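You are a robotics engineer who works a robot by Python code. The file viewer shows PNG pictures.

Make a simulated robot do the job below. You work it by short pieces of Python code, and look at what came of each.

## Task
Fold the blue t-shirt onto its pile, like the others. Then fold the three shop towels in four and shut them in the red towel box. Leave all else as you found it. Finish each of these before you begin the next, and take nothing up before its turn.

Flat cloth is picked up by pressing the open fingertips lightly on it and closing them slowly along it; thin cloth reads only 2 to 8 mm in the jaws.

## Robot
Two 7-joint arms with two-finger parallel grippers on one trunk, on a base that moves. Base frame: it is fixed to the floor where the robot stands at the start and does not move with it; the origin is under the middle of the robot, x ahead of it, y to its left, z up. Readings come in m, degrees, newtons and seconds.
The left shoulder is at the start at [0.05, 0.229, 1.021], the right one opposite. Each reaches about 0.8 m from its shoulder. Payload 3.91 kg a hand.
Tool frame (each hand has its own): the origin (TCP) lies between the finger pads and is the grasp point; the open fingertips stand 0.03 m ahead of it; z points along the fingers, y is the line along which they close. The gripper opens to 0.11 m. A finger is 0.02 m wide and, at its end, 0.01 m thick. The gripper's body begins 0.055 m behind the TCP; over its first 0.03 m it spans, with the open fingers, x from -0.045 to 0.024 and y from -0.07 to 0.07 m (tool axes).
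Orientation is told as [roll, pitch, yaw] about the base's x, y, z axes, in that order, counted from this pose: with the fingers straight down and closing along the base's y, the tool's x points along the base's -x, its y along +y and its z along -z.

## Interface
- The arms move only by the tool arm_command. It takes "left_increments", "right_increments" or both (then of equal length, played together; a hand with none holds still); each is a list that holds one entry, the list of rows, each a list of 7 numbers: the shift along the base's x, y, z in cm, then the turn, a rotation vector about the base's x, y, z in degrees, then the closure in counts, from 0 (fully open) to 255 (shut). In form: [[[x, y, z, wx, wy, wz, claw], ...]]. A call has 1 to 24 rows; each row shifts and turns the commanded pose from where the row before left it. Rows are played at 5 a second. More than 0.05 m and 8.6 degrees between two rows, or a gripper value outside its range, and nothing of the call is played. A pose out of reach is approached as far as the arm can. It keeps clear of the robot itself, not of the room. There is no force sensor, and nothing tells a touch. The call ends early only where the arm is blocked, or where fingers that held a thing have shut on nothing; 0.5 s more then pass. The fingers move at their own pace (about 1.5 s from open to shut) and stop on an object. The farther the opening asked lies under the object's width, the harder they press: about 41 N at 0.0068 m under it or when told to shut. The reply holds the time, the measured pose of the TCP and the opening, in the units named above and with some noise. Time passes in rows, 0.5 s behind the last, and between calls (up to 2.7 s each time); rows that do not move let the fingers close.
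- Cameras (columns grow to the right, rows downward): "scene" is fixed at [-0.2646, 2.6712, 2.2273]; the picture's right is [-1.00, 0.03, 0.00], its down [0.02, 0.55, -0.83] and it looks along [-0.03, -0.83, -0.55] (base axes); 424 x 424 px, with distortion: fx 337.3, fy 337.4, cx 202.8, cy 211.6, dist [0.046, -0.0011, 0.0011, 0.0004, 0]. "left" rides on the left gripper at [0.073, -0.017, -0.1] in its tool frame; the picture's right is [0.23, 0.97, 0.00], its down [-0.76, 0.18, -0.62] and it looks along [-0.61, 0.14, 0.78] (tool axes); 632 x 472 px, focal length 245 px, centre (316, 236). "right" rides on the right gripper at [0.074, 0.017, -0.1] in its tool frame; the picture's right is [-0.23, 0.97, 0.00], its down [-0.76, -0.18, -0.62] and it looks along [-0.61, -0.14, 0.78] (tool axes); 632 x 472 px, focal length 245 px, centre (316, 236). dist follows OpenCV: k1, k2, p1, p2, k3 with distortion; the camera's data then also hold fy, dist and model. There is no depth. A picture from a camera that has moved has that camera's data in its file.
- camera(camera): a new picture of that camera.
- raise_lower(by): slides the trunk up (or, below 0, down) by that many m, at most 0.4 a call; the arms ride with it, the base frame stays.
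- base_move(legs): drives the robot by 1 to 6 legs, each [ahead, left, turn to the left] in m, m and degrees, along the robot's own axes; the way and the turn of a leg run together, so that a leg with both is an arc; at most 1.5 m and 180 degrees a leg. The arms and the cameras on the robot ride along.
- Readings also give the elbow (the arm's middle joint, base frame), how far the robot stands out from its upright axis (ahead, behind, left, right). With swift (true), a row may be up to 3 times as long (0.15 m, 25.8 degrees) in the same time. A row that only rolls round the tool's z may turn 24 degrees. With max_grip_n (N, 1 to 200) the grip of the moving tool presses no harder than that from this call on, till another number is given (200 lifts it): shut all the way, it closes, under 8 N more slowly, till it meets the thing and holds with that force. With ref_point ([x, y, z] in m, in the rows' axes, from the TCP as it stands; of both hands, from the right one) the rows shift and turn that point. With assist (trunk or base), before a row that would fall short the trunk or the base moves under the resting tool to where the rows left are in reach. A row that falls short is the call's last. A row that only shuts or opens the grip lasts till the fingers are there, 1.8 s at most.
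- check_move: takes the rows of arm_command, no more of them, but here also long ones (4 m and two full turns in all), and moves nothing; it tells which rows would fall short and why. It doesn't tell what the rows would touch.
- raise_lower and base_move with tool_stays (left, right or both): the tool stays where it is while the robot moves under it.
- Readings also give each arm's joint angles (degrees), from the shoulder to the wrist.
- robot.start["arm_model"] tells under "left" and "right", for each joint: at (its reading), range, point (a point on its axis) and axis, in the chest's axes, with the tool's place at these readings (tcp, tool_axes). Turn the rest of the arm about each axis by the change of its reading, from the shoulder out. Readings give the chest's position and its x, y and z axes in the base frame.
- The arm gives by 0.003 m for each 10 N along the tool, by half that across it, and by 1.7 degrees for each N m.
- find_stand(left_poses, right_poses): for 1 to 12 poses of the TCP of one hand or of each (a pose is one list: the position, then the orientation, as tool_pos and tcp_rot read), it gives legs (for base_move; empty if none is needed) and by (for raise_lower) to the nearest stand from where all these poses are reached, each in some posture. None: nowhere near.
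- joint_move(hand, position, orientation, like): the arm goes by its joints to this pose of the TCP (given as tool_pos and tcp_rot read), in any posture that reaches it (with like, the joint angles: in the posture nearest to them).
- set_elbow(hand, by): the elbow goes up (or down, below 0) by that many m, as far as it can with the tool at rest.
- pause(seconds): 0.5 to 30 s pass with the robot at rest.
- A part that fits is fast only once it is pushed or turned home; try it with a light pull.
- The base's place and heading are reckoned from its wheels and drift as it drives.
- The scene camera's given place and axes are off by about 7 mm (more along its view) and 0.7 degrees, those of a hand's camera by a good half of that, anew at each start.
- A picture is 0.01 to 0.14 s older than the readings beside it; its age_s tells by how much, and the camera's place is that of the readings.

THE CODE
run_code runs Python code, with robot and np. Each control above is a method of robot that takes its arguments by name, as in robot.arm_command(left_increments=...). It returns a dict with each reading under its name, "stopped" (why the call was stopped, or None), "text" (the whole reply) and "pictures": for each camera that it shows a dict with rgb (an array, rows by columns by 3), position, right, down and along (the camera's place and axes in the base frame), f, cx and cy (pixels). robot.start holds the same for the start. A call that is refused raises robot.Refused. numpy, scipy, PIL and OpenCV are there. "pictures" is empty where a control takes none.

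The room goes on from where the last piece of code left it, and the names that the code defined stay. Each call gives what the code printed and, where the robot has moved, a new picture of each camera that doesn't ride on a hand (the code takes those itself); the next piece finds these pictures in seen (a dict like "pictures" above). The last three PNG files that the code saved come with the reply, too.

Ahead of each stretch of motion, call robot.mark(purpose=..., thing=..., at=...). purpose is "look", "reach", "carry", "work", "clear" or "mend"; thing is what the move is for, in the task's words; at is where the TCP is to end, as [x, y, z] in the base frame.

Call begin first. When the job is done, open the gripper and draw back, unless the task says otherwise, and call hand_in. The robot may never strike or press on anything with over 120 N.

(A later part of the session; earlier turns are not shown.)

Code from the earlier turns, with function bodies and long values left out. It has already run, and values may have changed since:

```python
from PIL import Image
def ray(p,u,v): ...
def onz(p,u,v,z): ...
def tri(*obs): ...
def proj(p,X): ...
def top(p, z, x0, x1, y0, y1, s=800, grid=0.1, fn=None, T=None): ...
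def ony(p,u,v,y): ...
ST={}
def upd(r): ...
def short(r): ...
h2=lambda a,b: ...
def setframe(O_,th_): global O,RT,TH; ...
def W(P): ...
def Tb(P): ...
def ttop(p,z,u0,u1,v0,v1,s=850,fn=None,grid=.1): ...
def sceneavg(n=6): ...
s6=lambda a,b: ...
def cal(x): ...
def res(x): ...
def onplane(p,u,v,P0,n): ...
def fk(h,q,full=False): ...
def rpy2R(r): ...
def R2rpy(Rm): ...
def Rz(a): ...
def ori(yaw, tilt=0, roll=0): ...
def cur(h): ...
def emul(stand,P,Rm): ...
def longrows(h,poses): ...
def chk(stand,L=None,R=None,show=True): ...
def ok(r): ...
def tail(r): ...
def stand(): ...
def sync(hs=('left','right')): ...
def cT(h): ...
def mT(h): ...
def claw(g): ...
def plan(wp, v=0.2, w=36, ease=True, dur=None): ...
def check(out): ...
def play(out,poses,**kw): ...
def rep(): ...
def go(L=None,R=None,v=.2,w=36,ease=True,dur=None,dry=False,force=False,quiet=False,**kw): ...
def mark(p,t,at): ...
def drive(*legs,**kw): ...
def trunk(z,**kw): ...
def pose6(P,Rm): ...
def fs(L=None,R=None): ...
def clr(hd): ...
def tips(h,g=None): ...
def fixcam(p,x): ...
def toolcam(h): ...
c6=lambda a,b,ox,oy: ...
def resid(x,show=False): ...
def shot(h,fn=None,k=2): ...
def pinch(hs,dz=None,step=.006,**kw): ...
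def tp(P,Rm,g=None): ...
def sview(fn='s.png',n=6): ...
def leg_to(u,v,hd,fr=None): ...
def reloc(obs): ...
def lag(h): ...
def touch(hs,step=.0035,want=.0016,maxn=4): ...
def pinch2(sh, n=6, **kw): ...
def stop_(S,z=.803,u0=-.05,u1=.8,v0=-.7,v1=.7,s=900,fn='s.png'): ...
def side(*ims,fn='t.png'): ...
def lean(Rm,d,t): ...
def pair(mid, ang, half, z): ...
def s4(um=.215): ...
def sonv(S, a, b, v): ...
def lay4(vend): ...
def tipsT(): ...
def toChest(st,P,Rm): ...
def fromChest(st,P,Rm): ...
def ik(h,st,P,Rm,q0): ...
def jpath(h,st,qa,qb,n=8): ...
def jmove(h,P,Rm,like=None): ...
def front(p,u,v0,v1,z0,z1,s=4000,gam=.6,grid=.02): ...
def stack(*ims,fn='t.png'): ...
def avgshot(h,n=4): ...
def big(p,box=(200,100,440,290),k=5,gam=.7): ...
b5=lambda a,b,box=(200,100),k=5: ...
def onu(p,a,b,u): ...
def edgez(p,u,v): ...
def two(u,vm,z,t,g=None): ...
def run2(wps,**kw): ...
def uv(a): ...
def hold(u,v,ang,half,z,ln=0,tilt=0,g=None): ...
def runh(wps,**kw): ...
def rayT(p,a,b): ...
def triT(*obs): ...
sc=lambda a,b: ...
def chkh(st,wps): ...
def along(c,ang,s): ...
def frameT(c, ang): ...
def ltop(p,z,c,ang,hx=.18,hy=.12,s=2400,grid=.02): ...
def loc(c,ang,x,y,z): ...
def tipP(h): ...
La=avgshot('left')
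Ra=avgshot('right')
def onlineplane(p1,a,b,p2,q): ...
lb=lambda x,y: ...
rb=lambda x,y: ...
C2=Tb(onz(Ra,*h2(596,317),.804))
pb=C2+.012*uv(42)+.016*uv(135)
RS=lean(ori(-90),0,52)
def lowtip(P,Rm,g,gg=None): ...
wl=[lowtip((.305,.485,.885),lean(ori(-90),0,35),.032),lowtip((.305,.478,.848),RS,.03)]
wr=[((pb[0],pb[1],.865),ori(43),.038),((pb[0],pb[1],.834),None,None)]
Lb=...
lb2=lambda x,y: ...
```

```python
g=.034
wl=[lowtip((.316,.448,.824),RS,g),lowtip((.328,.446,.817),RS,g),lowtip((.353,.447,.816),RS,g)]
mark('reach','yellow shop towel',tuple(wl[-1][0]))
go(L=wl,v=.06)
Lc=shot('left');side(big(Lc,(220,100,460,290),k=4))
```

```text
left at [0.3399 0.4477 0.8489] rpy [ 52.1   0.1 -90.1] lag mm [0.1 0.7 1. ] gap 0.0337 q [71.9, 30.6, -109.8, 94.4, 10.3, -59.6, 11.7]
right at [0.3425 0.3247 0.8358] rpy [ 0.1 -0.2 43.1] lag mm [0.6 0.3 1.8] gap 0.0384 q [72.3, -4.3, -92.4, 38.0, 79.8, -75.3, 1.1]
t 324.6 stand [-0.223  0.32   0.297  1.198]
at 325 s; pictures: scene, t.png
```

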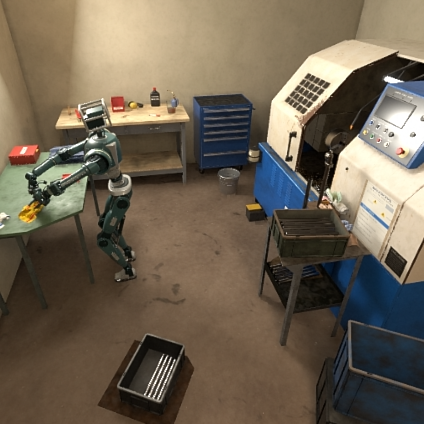

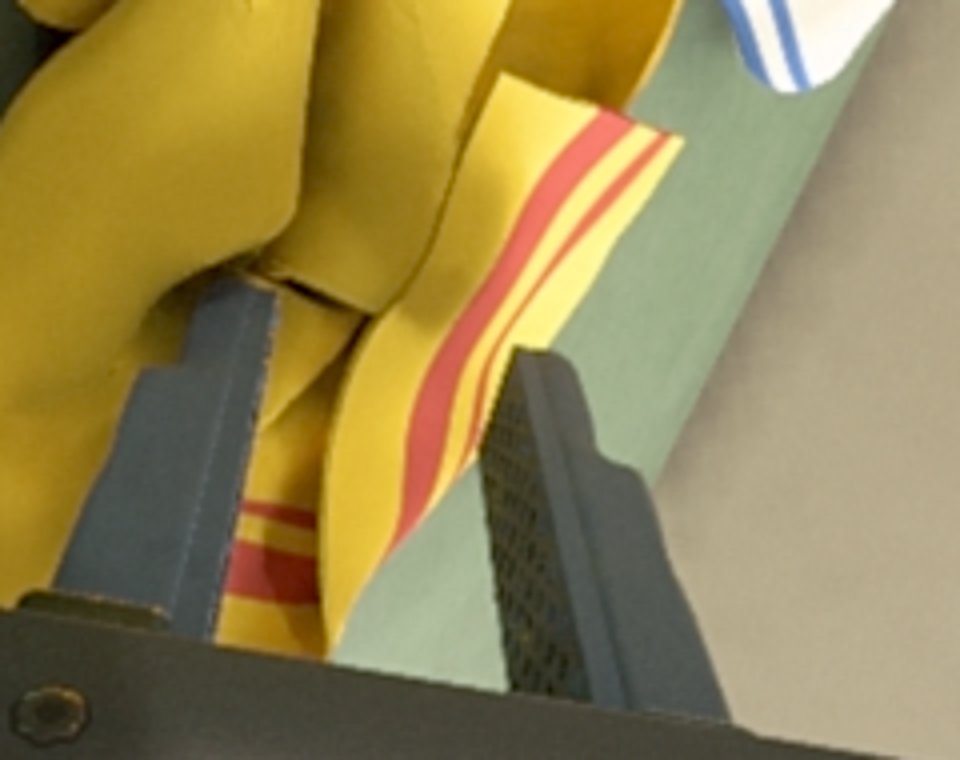

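```python
Lc=avgshot('left');Rc=avgshot('right')
lc=lambda x,y:(220+x/4-.375,100+y/4-.375)
for z in (.83,.835,.84): print(z,[Tb(onz(Lc,*lc(*q),z)).round(3) for q in [(503,72),(445,200),(375,318),(330,400),(320,550)]])
Image.fromarray(Lc['rgb']).resize((1264,944),Image.BICUBIC).save('l.png')
Image.fromarray(Rc['rgb']).resize((1264,944),Image.BICUBIC).save('r.png')
```

```text
0.83 [array([0.374, 0.49 , 0.83 ]), array([0.368, 0.474, 0.83 ]), array([0.357, 0.458, 0.83 ]), array([0.351, 0.447, 0.83 ]), array([0.358, 0.416, 0.83 ])]
0.835 [array([0.365, 0.492, 0.835]), array([0.359, 0.477, 0.835]), array([0.35 , 0.463, 0.835]), array([0.344, 0.452, 0.835]), array([0.35 , 0.423, 0.835])]
0.84 [array([0.355, 0.494, 0.84 ]), array([0.35, 0.48, 0.84]), array([0.342, 0.467, 0.84 ]), array([0.336, 0.457, 0.84 ]), array([0.342, 0.431, 0.84 ])]
at 325 s; pictures: l.png, r.png
```

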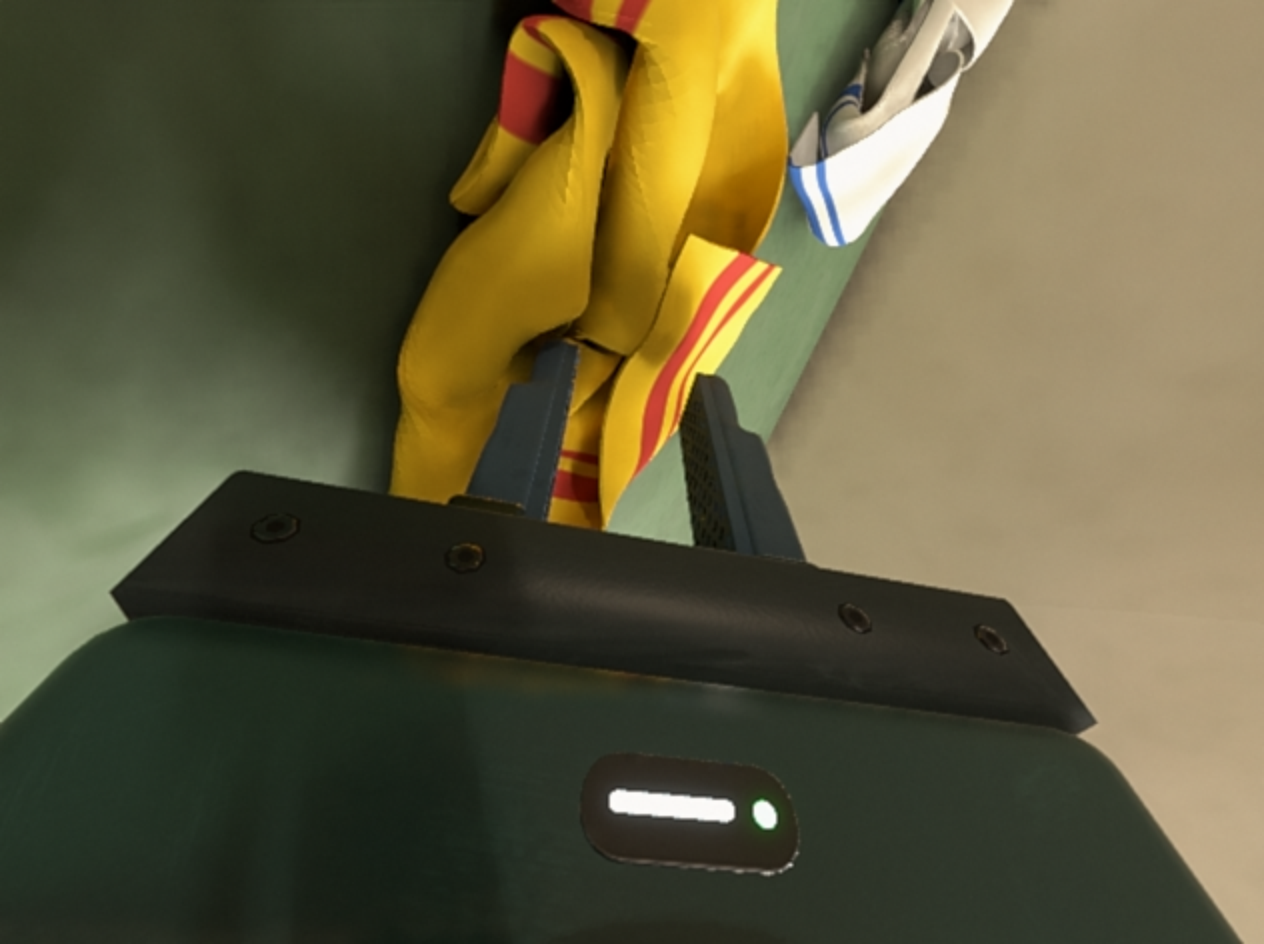

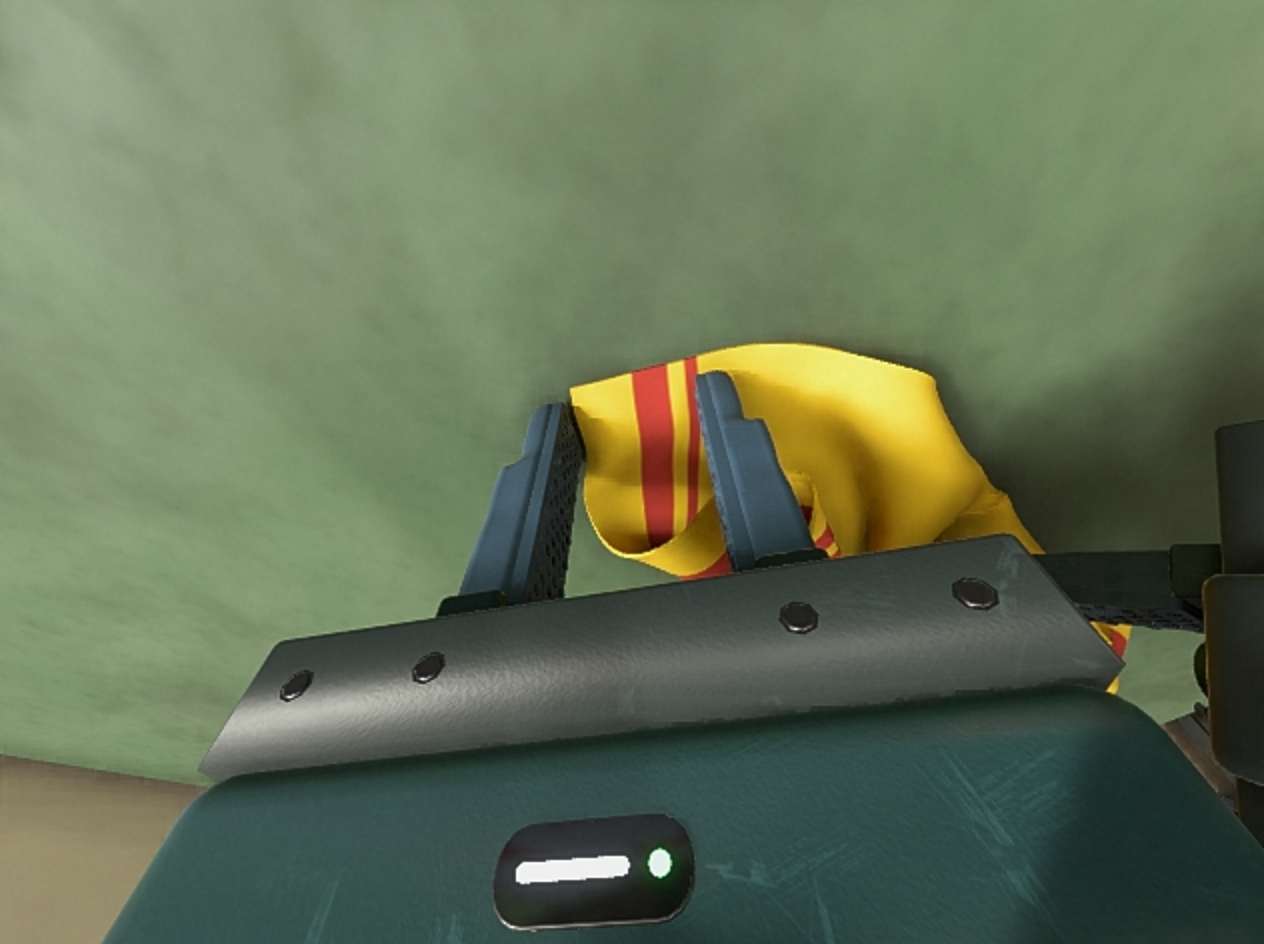

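```python
wl=[lowtip((.364,.447,.822),RS,.029),lowtip((.380,.447,.830),RS,.022),lowtip((.386,.449,.846),RS,.018)]
go(L=wl,v=.06)
Lc=shot('left');side(big(Lc,(220,100,460,290),k=4))
```

```text
left at [0.3676 0.4499 0.8719] rpy [ 52.2   0.1 -90. ] lag mm [-0.3  0.9  0.3] gap 0.0177 q [75.2, 29.7, -109.1, 90.9, 15.2, -56.7, 8.3]
right at [0.3426 0.3246 0.8358] rpy [ 0.1 -0.2 43. ] lag mm [0.7 0.3 1.8] gap 0.0384 q [72.1, -4.4, -92.4, 37.6, 79.8, -75.1, 1.0]
t 326.4 stand [-0.223  0.32   0.297  1.2  ]
at 326 s; pictures: scene, t.png
```

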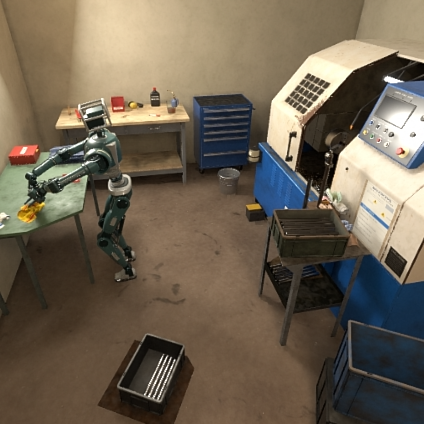

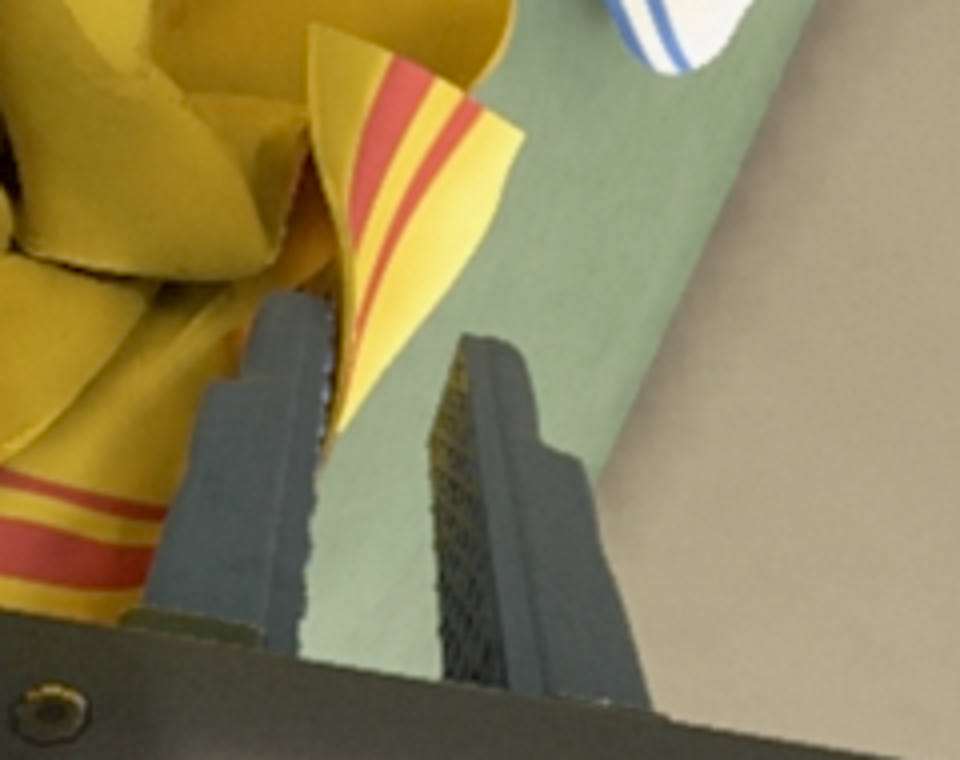

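```python
for v in (.485,.49,.495):
    o,d=rayT(Lc,*lc(312,25));print((o+d*(v-o[1])/d[1]).round(3),end=' ');o,d=rayT(Lc,*lc(393,55));print((o+d*(v-o[1])/d[1]).round(3))
go(L=[lowtip((.390,.477,.843),RS,.018)],v=.05)
Lc=shot('left');side(big(Lc,(220,100,460,290),k=4))
```

```text
[0.415 0.485 0.809] [0.418 0.485 0.824]
[0.395 0.49  0.826] [0.397 0.49  0.839]
[0.374 0.495 0.843] [0.376 0.495 0.853]
left at [0.3715 0.4773 0.8687] rpy [ 52.2   0.1 -90. ] lag mm [-0.4  0.3  0.1] gap 0.0177 q [75.0, 33.3, -109.3, 91.0, 14.2, -53.5, 7.5]
right at [0.3426 0.3246 0.8358] rpy [ 0.1 -0.2 43. ] lag mm [0.7 0.3 1.8] gap 0.0384 q [72.1, -4.4, -92.4, 37.6, 79.8, -75.1, 1.0]
t 327.5 stand [-0.223  0.32   0.297  1.2  ]
at 328 s; pictures: scene, t.png
```

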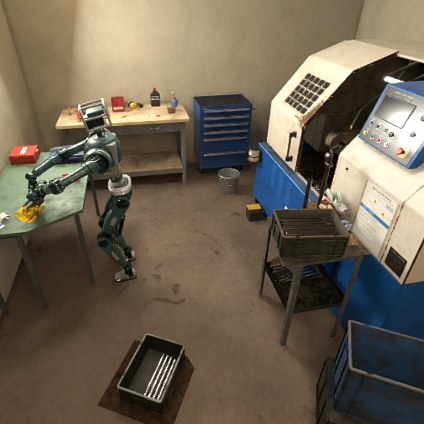

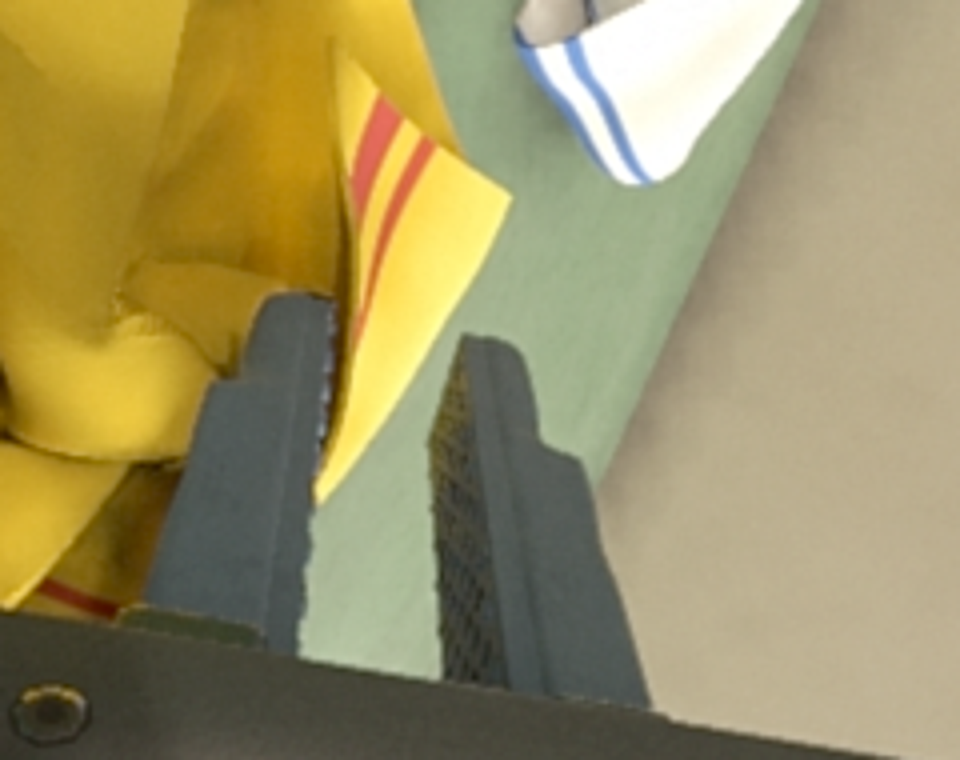

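```python
mark('work','yellow shop towel',tuple(cT('left')[0]))
pinch2({'left':[0,.003,0],'right':.012*uv(134)},n=5)
Lc=shot('left');Rc=shot('right');side(big(Lc,k=3),big(Rc,k=3))
```

```text
left at [0.3715 0.4804 0.8692] rpy [ 52.3   0.1 -90.1] lag mm [-0.4  0.4  0.6] gap 0.0017 q [75.0, 33.8, -109.2, 91.2, 14.1, -53.2, 7.4]
right at [0.3341 0.3332 0.8357] rpy [ 0.   0.  43.3] lag mm [0.5 0.2 1.7] gap 0.0082 q [71.9, -4.6, -92.6, 39.6, 79.2, -75.6, 3.0]
t 330.0 stand [-0.223  0.32   0.297  1.2  ]
at 330 s; pictures: scene, t.png
```

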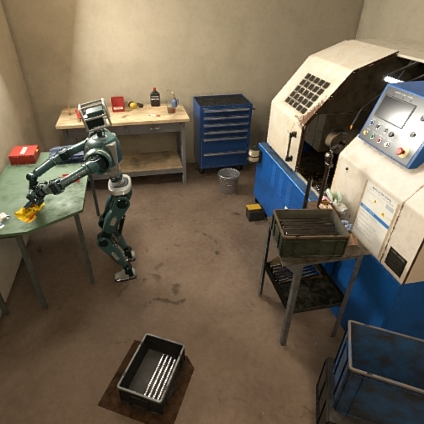

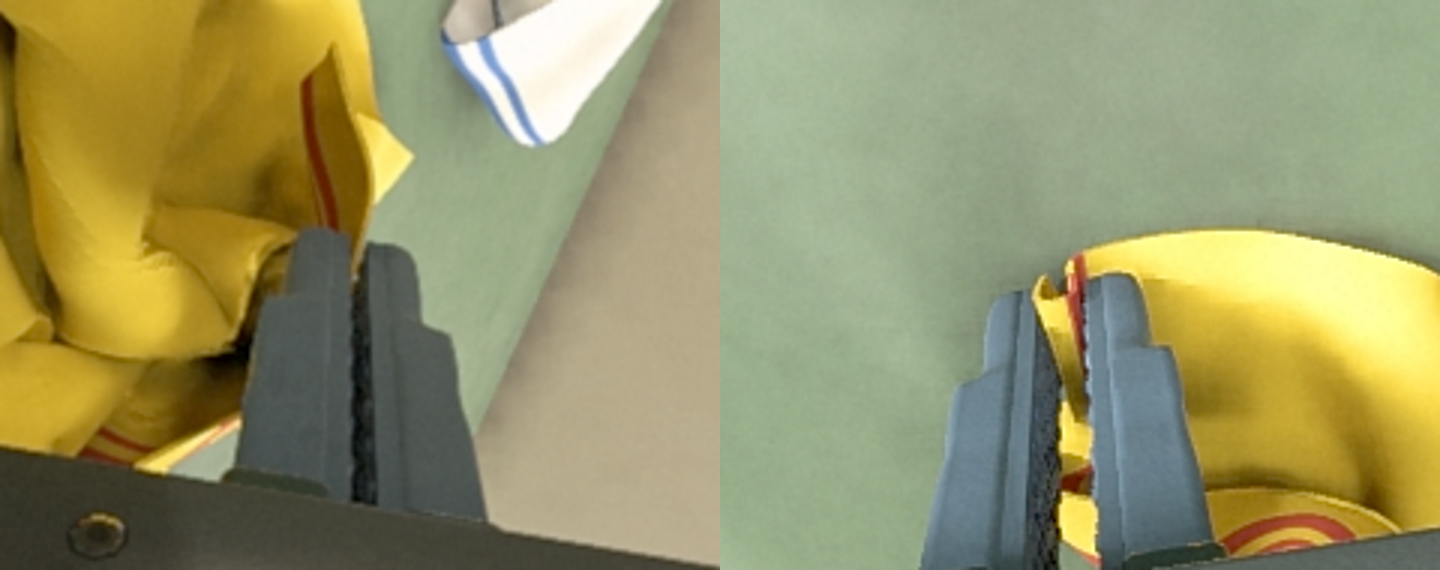

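```python
vm=.255
wps=[(.36,.395,84,.095,.93,18),(.37,.33,90,.108,1.08,12),(.385,vm,90,.112,1.14,12)]
w=[hold(*x) for x in wps]
wl=[(w[0][0][0]+[0,0,.02],lean(ori(-92),0,35),None)]+[x[0] for x in w[1:]]
wr=[(w[0][1][0]-[.005,0,.02],lean(ori(62),0,5),None)]+[x[1] for x in w[1:]]
if go(L=wl,R=wr,v=.2,w=40,dry=True):
    mark('work','yellow shop towel',tuple(wl[-1][0]))
    go(L=wl,R=wr,v=.2,w=40)
    La=shot('left');Ra=shot('right');side(Image.fromarray(La['rgb']),Image.fromarray(Ra['rgb']),fn='a.png');S1=sview()
```

```text
left at [0.3788 0.367  1.1688] rpy [ 11.9  -0.2 -90. ] lag mm [ 0.  -0.  -0.5] gap 0.0017 q [108.8, 6.4, -94.5, 51.9, 97.8, -91.2, -45.0]
right at [0.3788 0.1426 1.1727] rpy [-12.   -0.1  90. ] lag mm [ 0.1 -0.4 -0.6] gap 0.0078 q [103.9, 26.4, -83.7, 64.5, 88.5, -97.1, -51.5]
t 333.6 stand [-0.223  0.32   0.297  1.2  ]
at 336 s; pictures: scene, a.png, s.png
```

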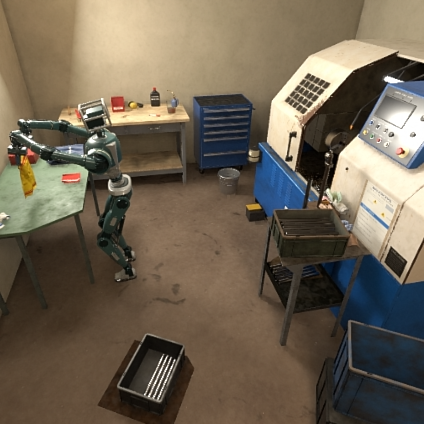

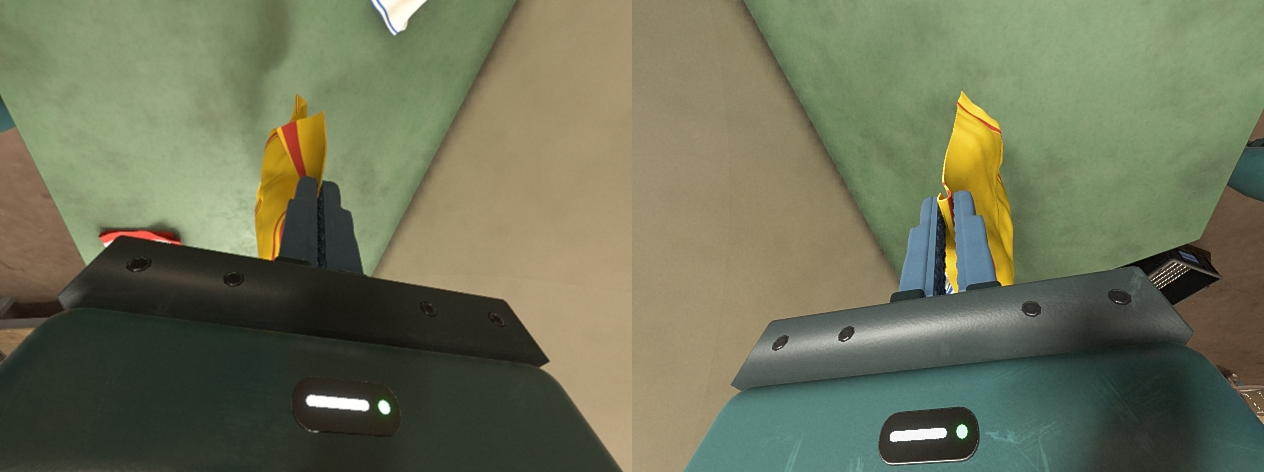

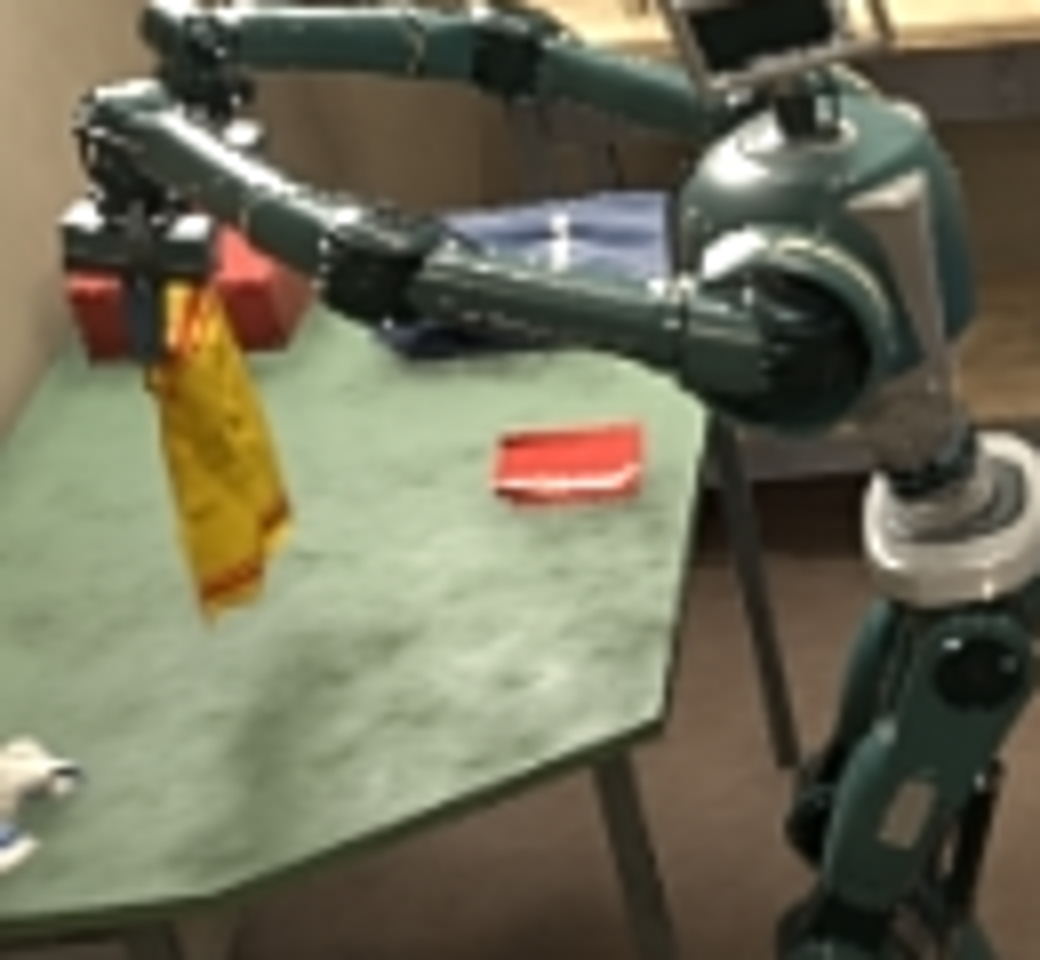

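```python
hf=.116
wps=[(.425,vm,90,hf,1.11,16),(.385,vm,90,hf,1.06,14),(.25,vm,90,hf,.94,12),(.13,vm,90,hf,.835,10),(.085,vm,90,hf,.807,8)]
if runh(wps,v=.17,w=40,dry=True):
    mark('work','yellow shop towel',(.08,vm+hf,.837))
    runh(wps,v=.17,w=40)
    La=shot('left');Ra=shot('right');side(Image.fromarray(La['rgb']),Image.fromarray(Ra['rgb']),fn='a.png');S1=sview()
```

```text
left at [0.0807 0.3711 0.8369] rpy [  7.9   0.1 -90.1] lag mm [-0.1  0.1  0.2] gap 0.0017 q [82.7, 19.0, -119.8, 120.3, 58.2, -69.4, 20.8]
right at [0.0811 0.1382 0.8406] rpy [-7.8  0.1 90.1] lag mm [ 0.3 -0.8 -0.1] gap 0.0078 q [67.6, 53.5, -106.0, 131.4, 48.4, -74.3, -3.2]
t 340.6 stand [-0.223  0.32   0.297  1.2  ]
at 341 s; pictures: scene, a.png, s.png
```

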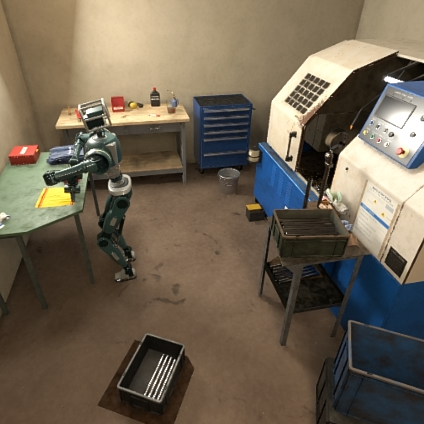

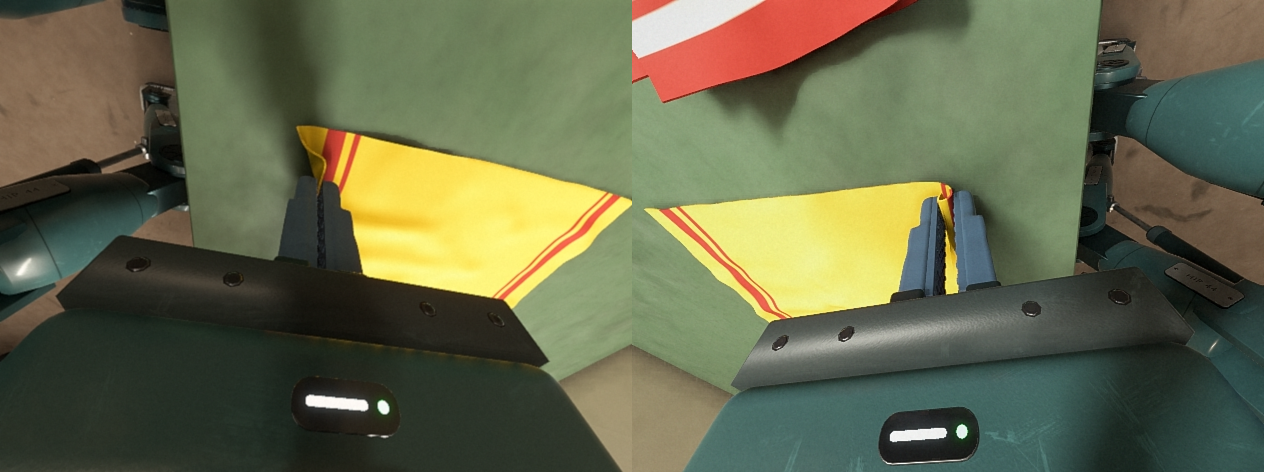

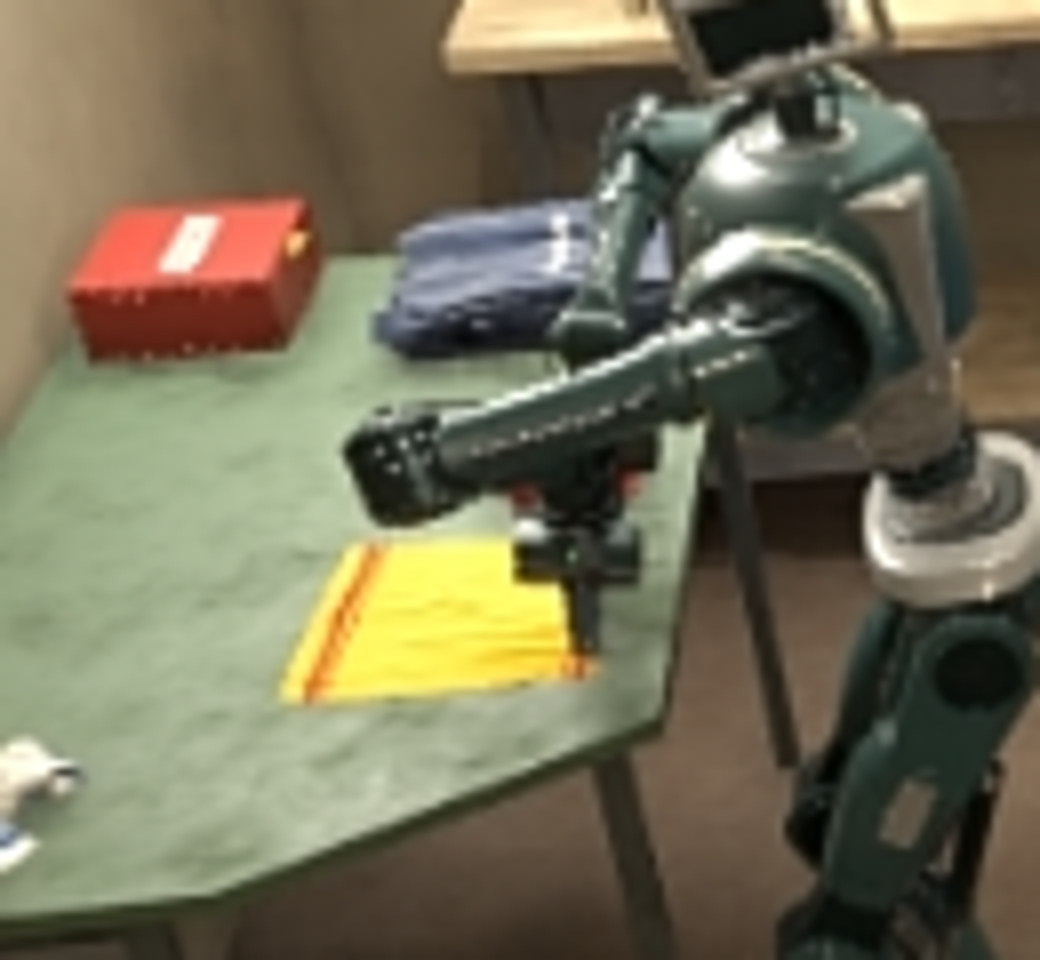

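```python
print(Tb(onz(La,631,203,.80)),Tb(onz(La,297,126,.805)),Tb(onz(Ra,645-632,209,.802)))
wps=[(.069,vm,90,hf,.806,3,0,.036),(.043,vm,90,hf,.807,-3,0,.04),(.04,vm+.003,90,hf+.003,.845,-3,0,.042),(.205,.272,90,.135,.90,0,0,.042)]
if runh(wps,v=.15,dur=[.7,.4,0,0],dry=True):
    mark('reach','yellow shop towel',(.205,.407,.93))
    runh(wps,v=.15,dur=[.7,.4,0,0])
    La=avgshot('left');Ra=avgshot('right')
    side(ttop(La,.80,.0,.42,.08,.48,s=1600,grid=.05),ttop(Ra,.803,.0,.42,.08,.48,s=1600,grid=.05))
    side(Image.fromarray(La['rgb']),Image.fromarray(Ra['rgb']),fn='a.png')
```

```text
[0.3489 0.3987 0.8   ] [0.0672 0.406  0.805 ] [0.3337 0.1096 0.802 ]
left at [0.2051 0.4071 0.9307] rpy [ -0.1   0.1 -90. ] lag mm [0.1 0.1 0.7] gap 0.0425 q [93.3, 27.5, -108.5, 102.6, 89.3, -72.9, -15.6]
right at [0.2053 0.1367 0.9339] rpy [ 0.1 -0.2 90.2] lag mm [ 0.3 -0.3 -0.1] gap 0.0408 q [82.0, 46.9, -94.0, 108.9, 81.7, -82.3, -27.2]
t 344.5 stand [-0.223  0.32   0.297  1.199]
at 345 s; pictures: scene, t.png, a.png
```

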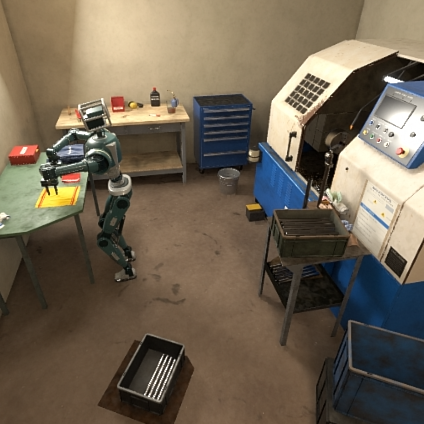

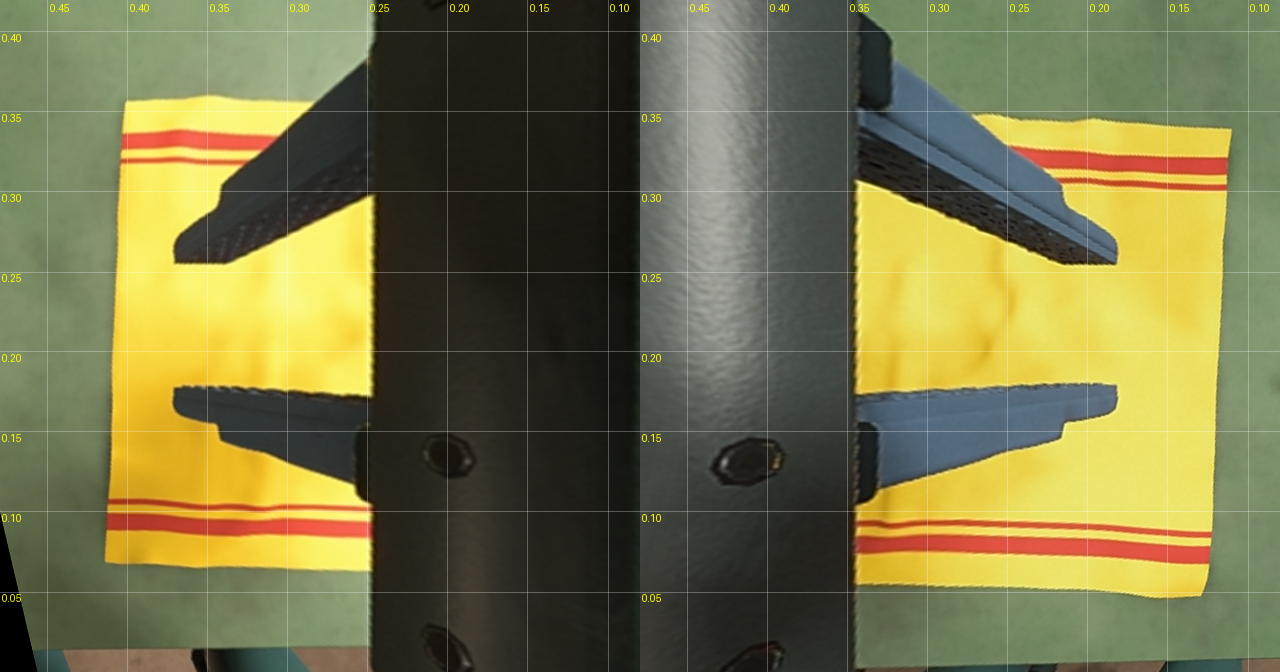

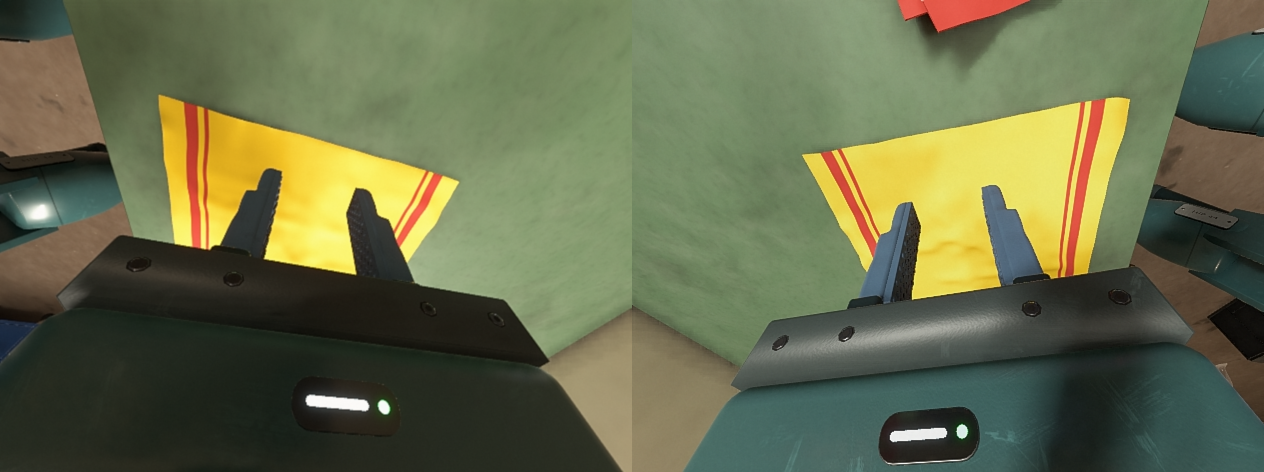

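```python
def B1pinch(pl,pr,ang,name,zl=.8262,zr=.832):
    mark('reach',name,(pl[0],pl[1],.83))
    go(L=[((pl[0],pl[1],.855),ori(ang-180),None),((pl[0],pl[1],zl),None,None)],R=[((pr[0],pr[1],.86),ori(ang),None),((pr[0],pr[1],zr),None,None)],v=[.13,.05],quiet=True)
    touch(['left','right'],step=.0025)
    La=shot('left');Ra=shot('right')
    mark('work',name,(pl[0],pl[1],.83))
    pinch2({'left':[0,0,0],'right':[0,0,0]},n=5)
    Lb=shot('left');Rb=shot('right');side(big(Lb,k=2),big(Rb,k=2),fn='a.png')
    return La,Ra
La,Ra=B1pinch((.2125,.396),(.194,.131),87,'yellow shop towel')
side(ttop(La,.799,.03,.39,.3,.44,s=2000,grid=.02),ttop(Ra,.804,.03,.39,.09,.23,s=2000,grid=.02))
```

```text
{'left': (np.float64(0.8284), np.float64(2.2)), 'right': (np.float64(0.8343), np.float64(2.3))}
left at [0.2132 0.3957 0.8284] rpy [ -0.1  -0.1 -93.1] lag mm [ 0.7 -0.3  2.2] gap 0.0027 q [82.1, 21.4, -113.4, 91.3, 81.3, -64.1, -20.1]
right at [0.1945 0.1317 0.8338] rpy [-0.3 -0.3 87.2] lag mm [0.5 0.7 1.8] gap 0.0031 q [71.0, 45.2, -98.7, 103.9, 70.8, -71.8, -24.2]
t 354.2 stand [-0.223  0.32   0.297  1.2  ]
at 354 s; pictures: scene, a.png, t.png
```

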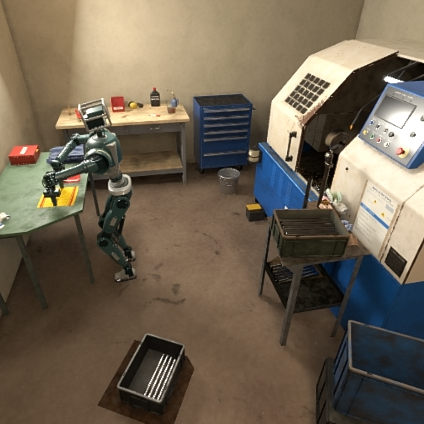

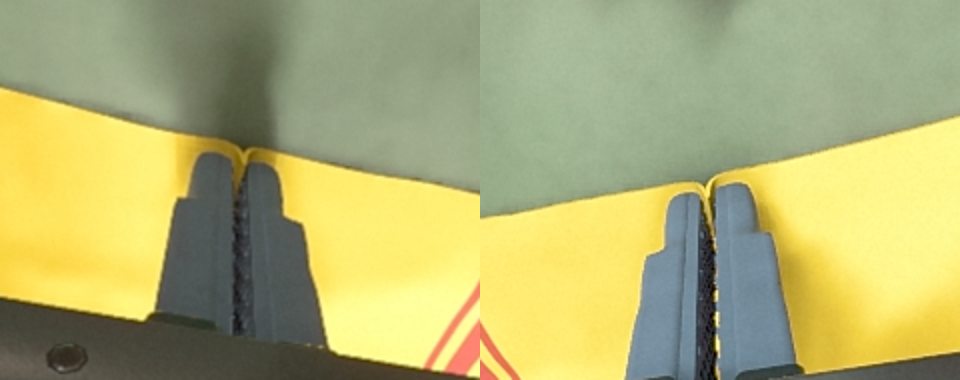

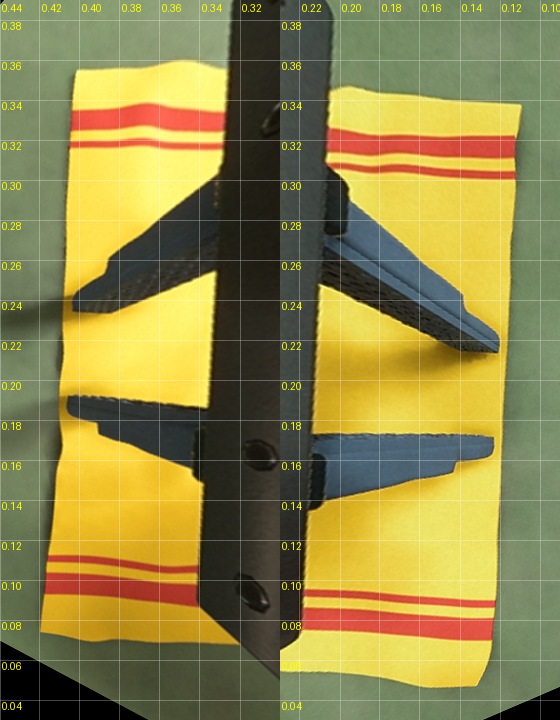

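```python
def B1fold(c0,name,dry=False):
    a,b=tipP('left'),tipP('right');HB=np.linalg.norm((a-b)[:2])/2+.001;m=(a+b)/2;an=np.degrees(np.arctan2(*(a-b)[1::-1]))
    w1=[(m[0],m[1],an,HB-.001,.87),(m[0]+.008,m[1]+.005,an+5,HB,.95),(*along(c0,135,-.03),135,HB,.962,8)]
    dn=[(*along(c0,135,0),135,HB,.928,10),(*along(c0,135,.065),135,HB,.868,13),(*along(c0,135,.125),135,HB,.82,15),(*along(c0,135,.152),135,HB,.805,15)]
    cm=along(c0,135,.152+.02-.0725-.006)
    rel=[(*along(c0,135,.168),135,HB,.807,12,0,.036),(*along(c0,135,.185),135,HB,.84,5,0,.04),(*along(c0,135,.13),90,.105,.885,0,5,.042),(*cm,45,.062,.885,0,11,.044)]
    if not runh(w1+dn,dry=True): return None
    if dry: return cm
    mark('work',name,(*dn[-1][:2],.835))
    runh(w1,v=.17,w=40,quiet=True);runh(dn,v=.13,w=40)
    La=shot('left');Ra=shot('right');side(Image.fromarray(La['rgb']),Image.fromarray(Ra['rgb']),fn='b.png')
    mark('reach',name,(cm[0]+.045,cm[1]+.045,.915))
    runh(rel,v=.15,w=42,dur=[.7,0,0,0])
    return cm
cm=B1fold((.27,.295),'yellow shop towel');print(cm)
La=avgshot('left');Ra=avgshot('right')
side(ltop(La,.803,cm,45),ltop(Ra,.806,cm,45))
side(Image.fromarray(La['rgb']),Image.fromarray(Ra['rgb']),fn='a.png')
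```

```text
left at [0.0619 0.2764 0.8344] rpy [ 14.8  -0.1 -44.9] lag mm [-0.5 -0.2  0.4] gap 0.0027 q [82.1, -7.3, -118.8, 103.3, 69.7, -79.4, 72.3]
right at [0.252  0.0877 0.8381] rpy [-15.1  -0.1 134.9] lag mm [0.3 0.3 0.1] gap 0.002 q [68.0, 53.5, -93.6, 98.2, 72.4, -56.1, -86.3]
t 360.9 stand [-0.223  0.32   0.297  1.2  ]
left at [0.2514 0.2763 0.9153] rpy [  -0.1  -11.1 -134.9] lag mm [-0.3 -0.5  0.9] gap 0.0422 q [84.2, 5.1, -100.0, 69.6, 99.1, -74.7, -72.7]
right at [0.1559 0.181  0.9188] rpy [  0.2 -11.1  45.2] lag mm [-0.   0.   0.4] gap 0.0445 q [72.4, 49.3, -89.5, 123.8, 67.7, -76.1, 31.0]
t 365.0 stand [-0.223  0.32   0.297  1.199]
(0.20388551595905782, 0.22888551595905782)
at 365 s; pictures: scene, b.png, t.png, a.png
```

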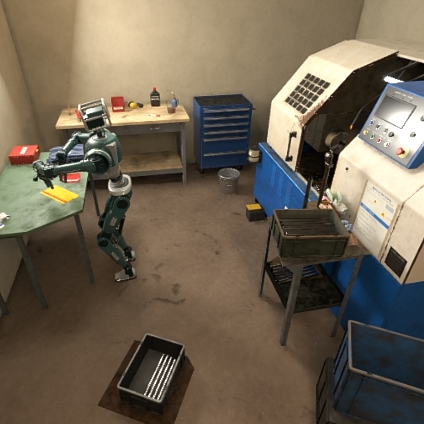

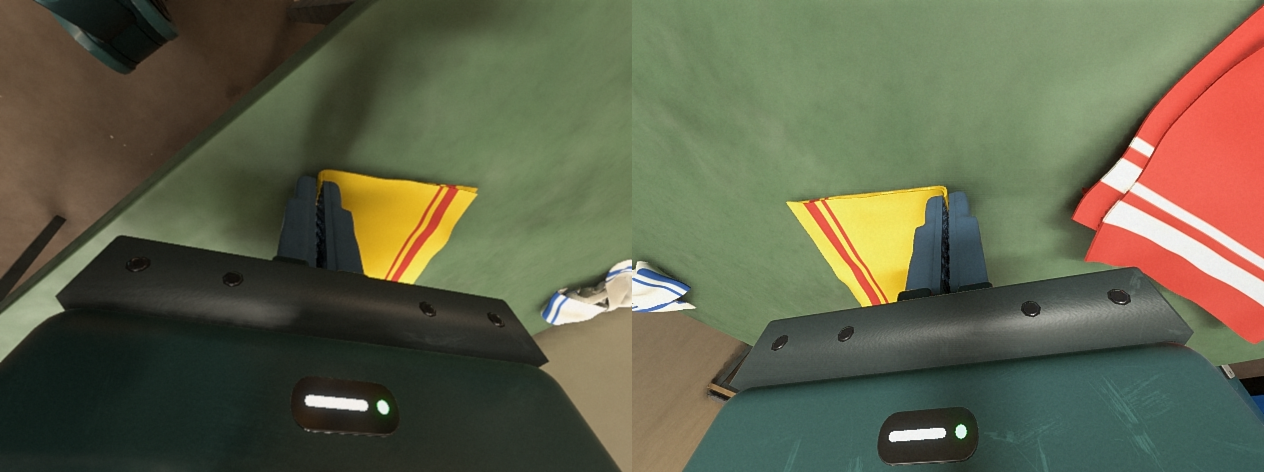

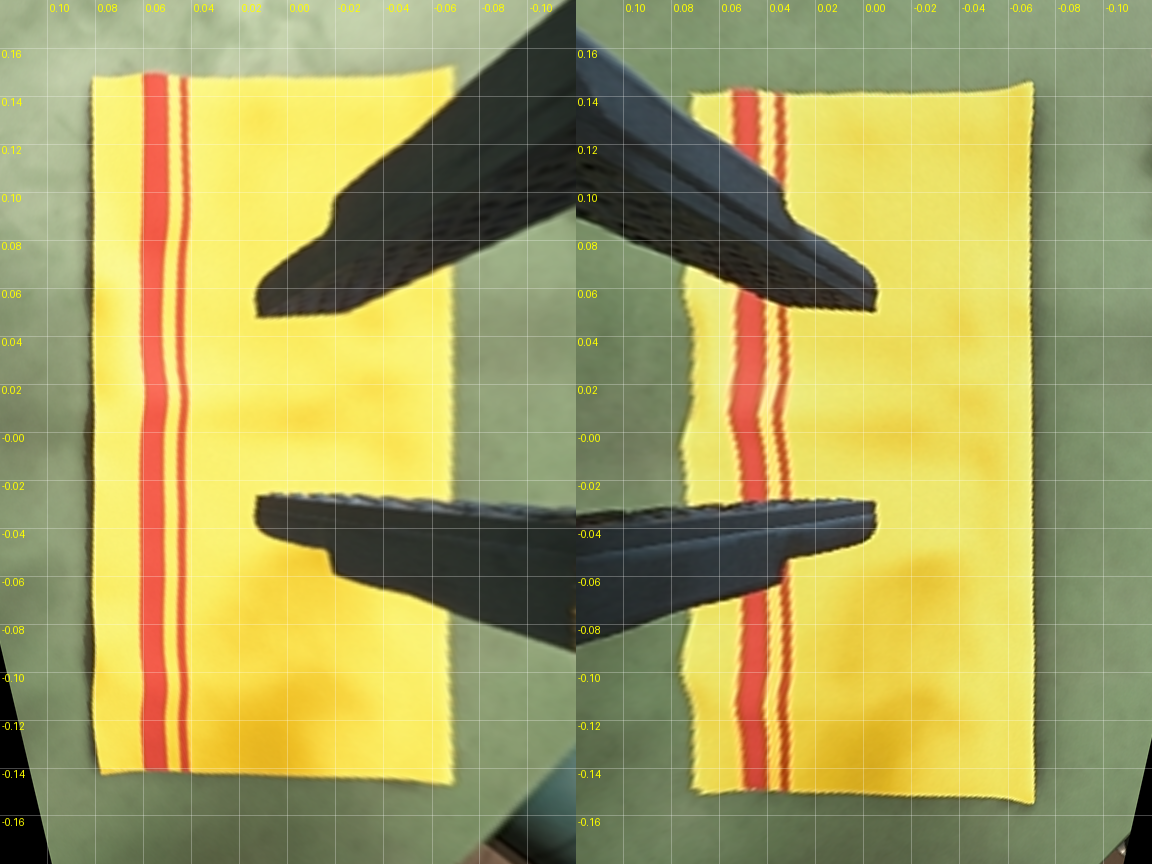

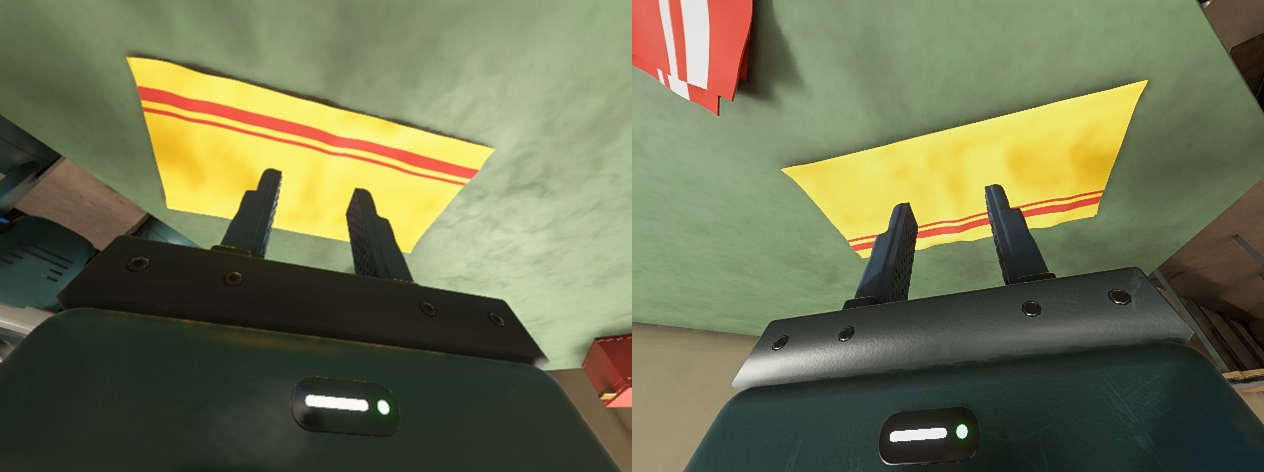

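```python
def B2pinch(cm,l,r,name,zl=.7975,zr=.8035):
    RL=ori(-135,11);RR=ori(45,11)
    wl=[tp(loc(cm,45,*l,z),RL,.044) for z in (.828,zl)];wr=[tp(loc(cm,45,*r,z),RR,.044) for z in (.833,zr)]
    mark('reach',name,tuple(wl[-1][0]))
    go(L=wl,R=wr,v=[.12,.05],quiet=True)
    touch(['left','right'],want=.002,step=.0025)
    mark('work',name,tuple(cT('left')[0]))
    pinch2({'left':[0,0,0],'right':[0,0,0]},n=6)
    Lb=shot('left');Rb=shot('right');side(big(Lb,k=2),big(Rb,k=2),fn='a.png')
B2pinch(cm,(.003,.064),(-.004,-.058),'yellow shop towel')
if min(ST['left_finger_gap'],ST['right_finger_gap'])>.003:
    a,b=tipP('left'),tipP('right');H2=np.linalg.norm((a-b)[:2])/2;m2=(a+b)/2;print(H2)
    mark('work','yellow shop towel',(a[0],a[1],.98))
    runh([(m2[0],m2[1],44,H2,.85,0,11),(m2[0],m2[1]-.003,46,H2,.955,0,11)],v=.13)
    La=shot('left');Ra=shot('right');side(big(La,(160,20,480,290),k=2),big(Ra,(160,20,480,290),k=2))
```

```text
{'left': (np.float64(0.83), np.float64(3.1)), 'right': (np.float64(0.8352), np.float64(2.3))}
left at [0.2557 0.2756 0.8302] rpy [   0.1  -11.2 -135. ] lag mm [ 0.4 -0.4  3.3] gap 0.0044 q [75.7, 1.0, -104.4, 59.1, 96.5, -67.6, -78.8]
right at [0.157  0.1877 0.8353] rpy [  0.  -11.1  45.2] lag mm [1.  1.1 2.4] gap 0.0041 q [63.0, 45.4, -94.1, 115.7, 56.5, -68.2, 30.8]
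t 374.8 stand [-0.223  0.32   0.297  1.2  ]
0.06110032733136541
left at [0.252  0.2762 0.9849] rpy [  -0.1  -11.  -134. ] lag mm [-0.  -0.2  0.5] gap 0.0044 q [90.8, 6.4, -96.4, 72.6, 103.0, -80.4, -69.7]
right at [0.1589 0.1808 0.9884] rpy [ -0.3 -11.   46.1] lag mm [-0.4  0.5 -0. ] gap 0.0041 q [80.7, 49.7, -84.5, 126.1, 78.3, -82.9, 30.5]
t 376.9 stand [-0.223  0.32   0.297  1.199]
at 378 s; pictures: scene, a.png, t.png
```

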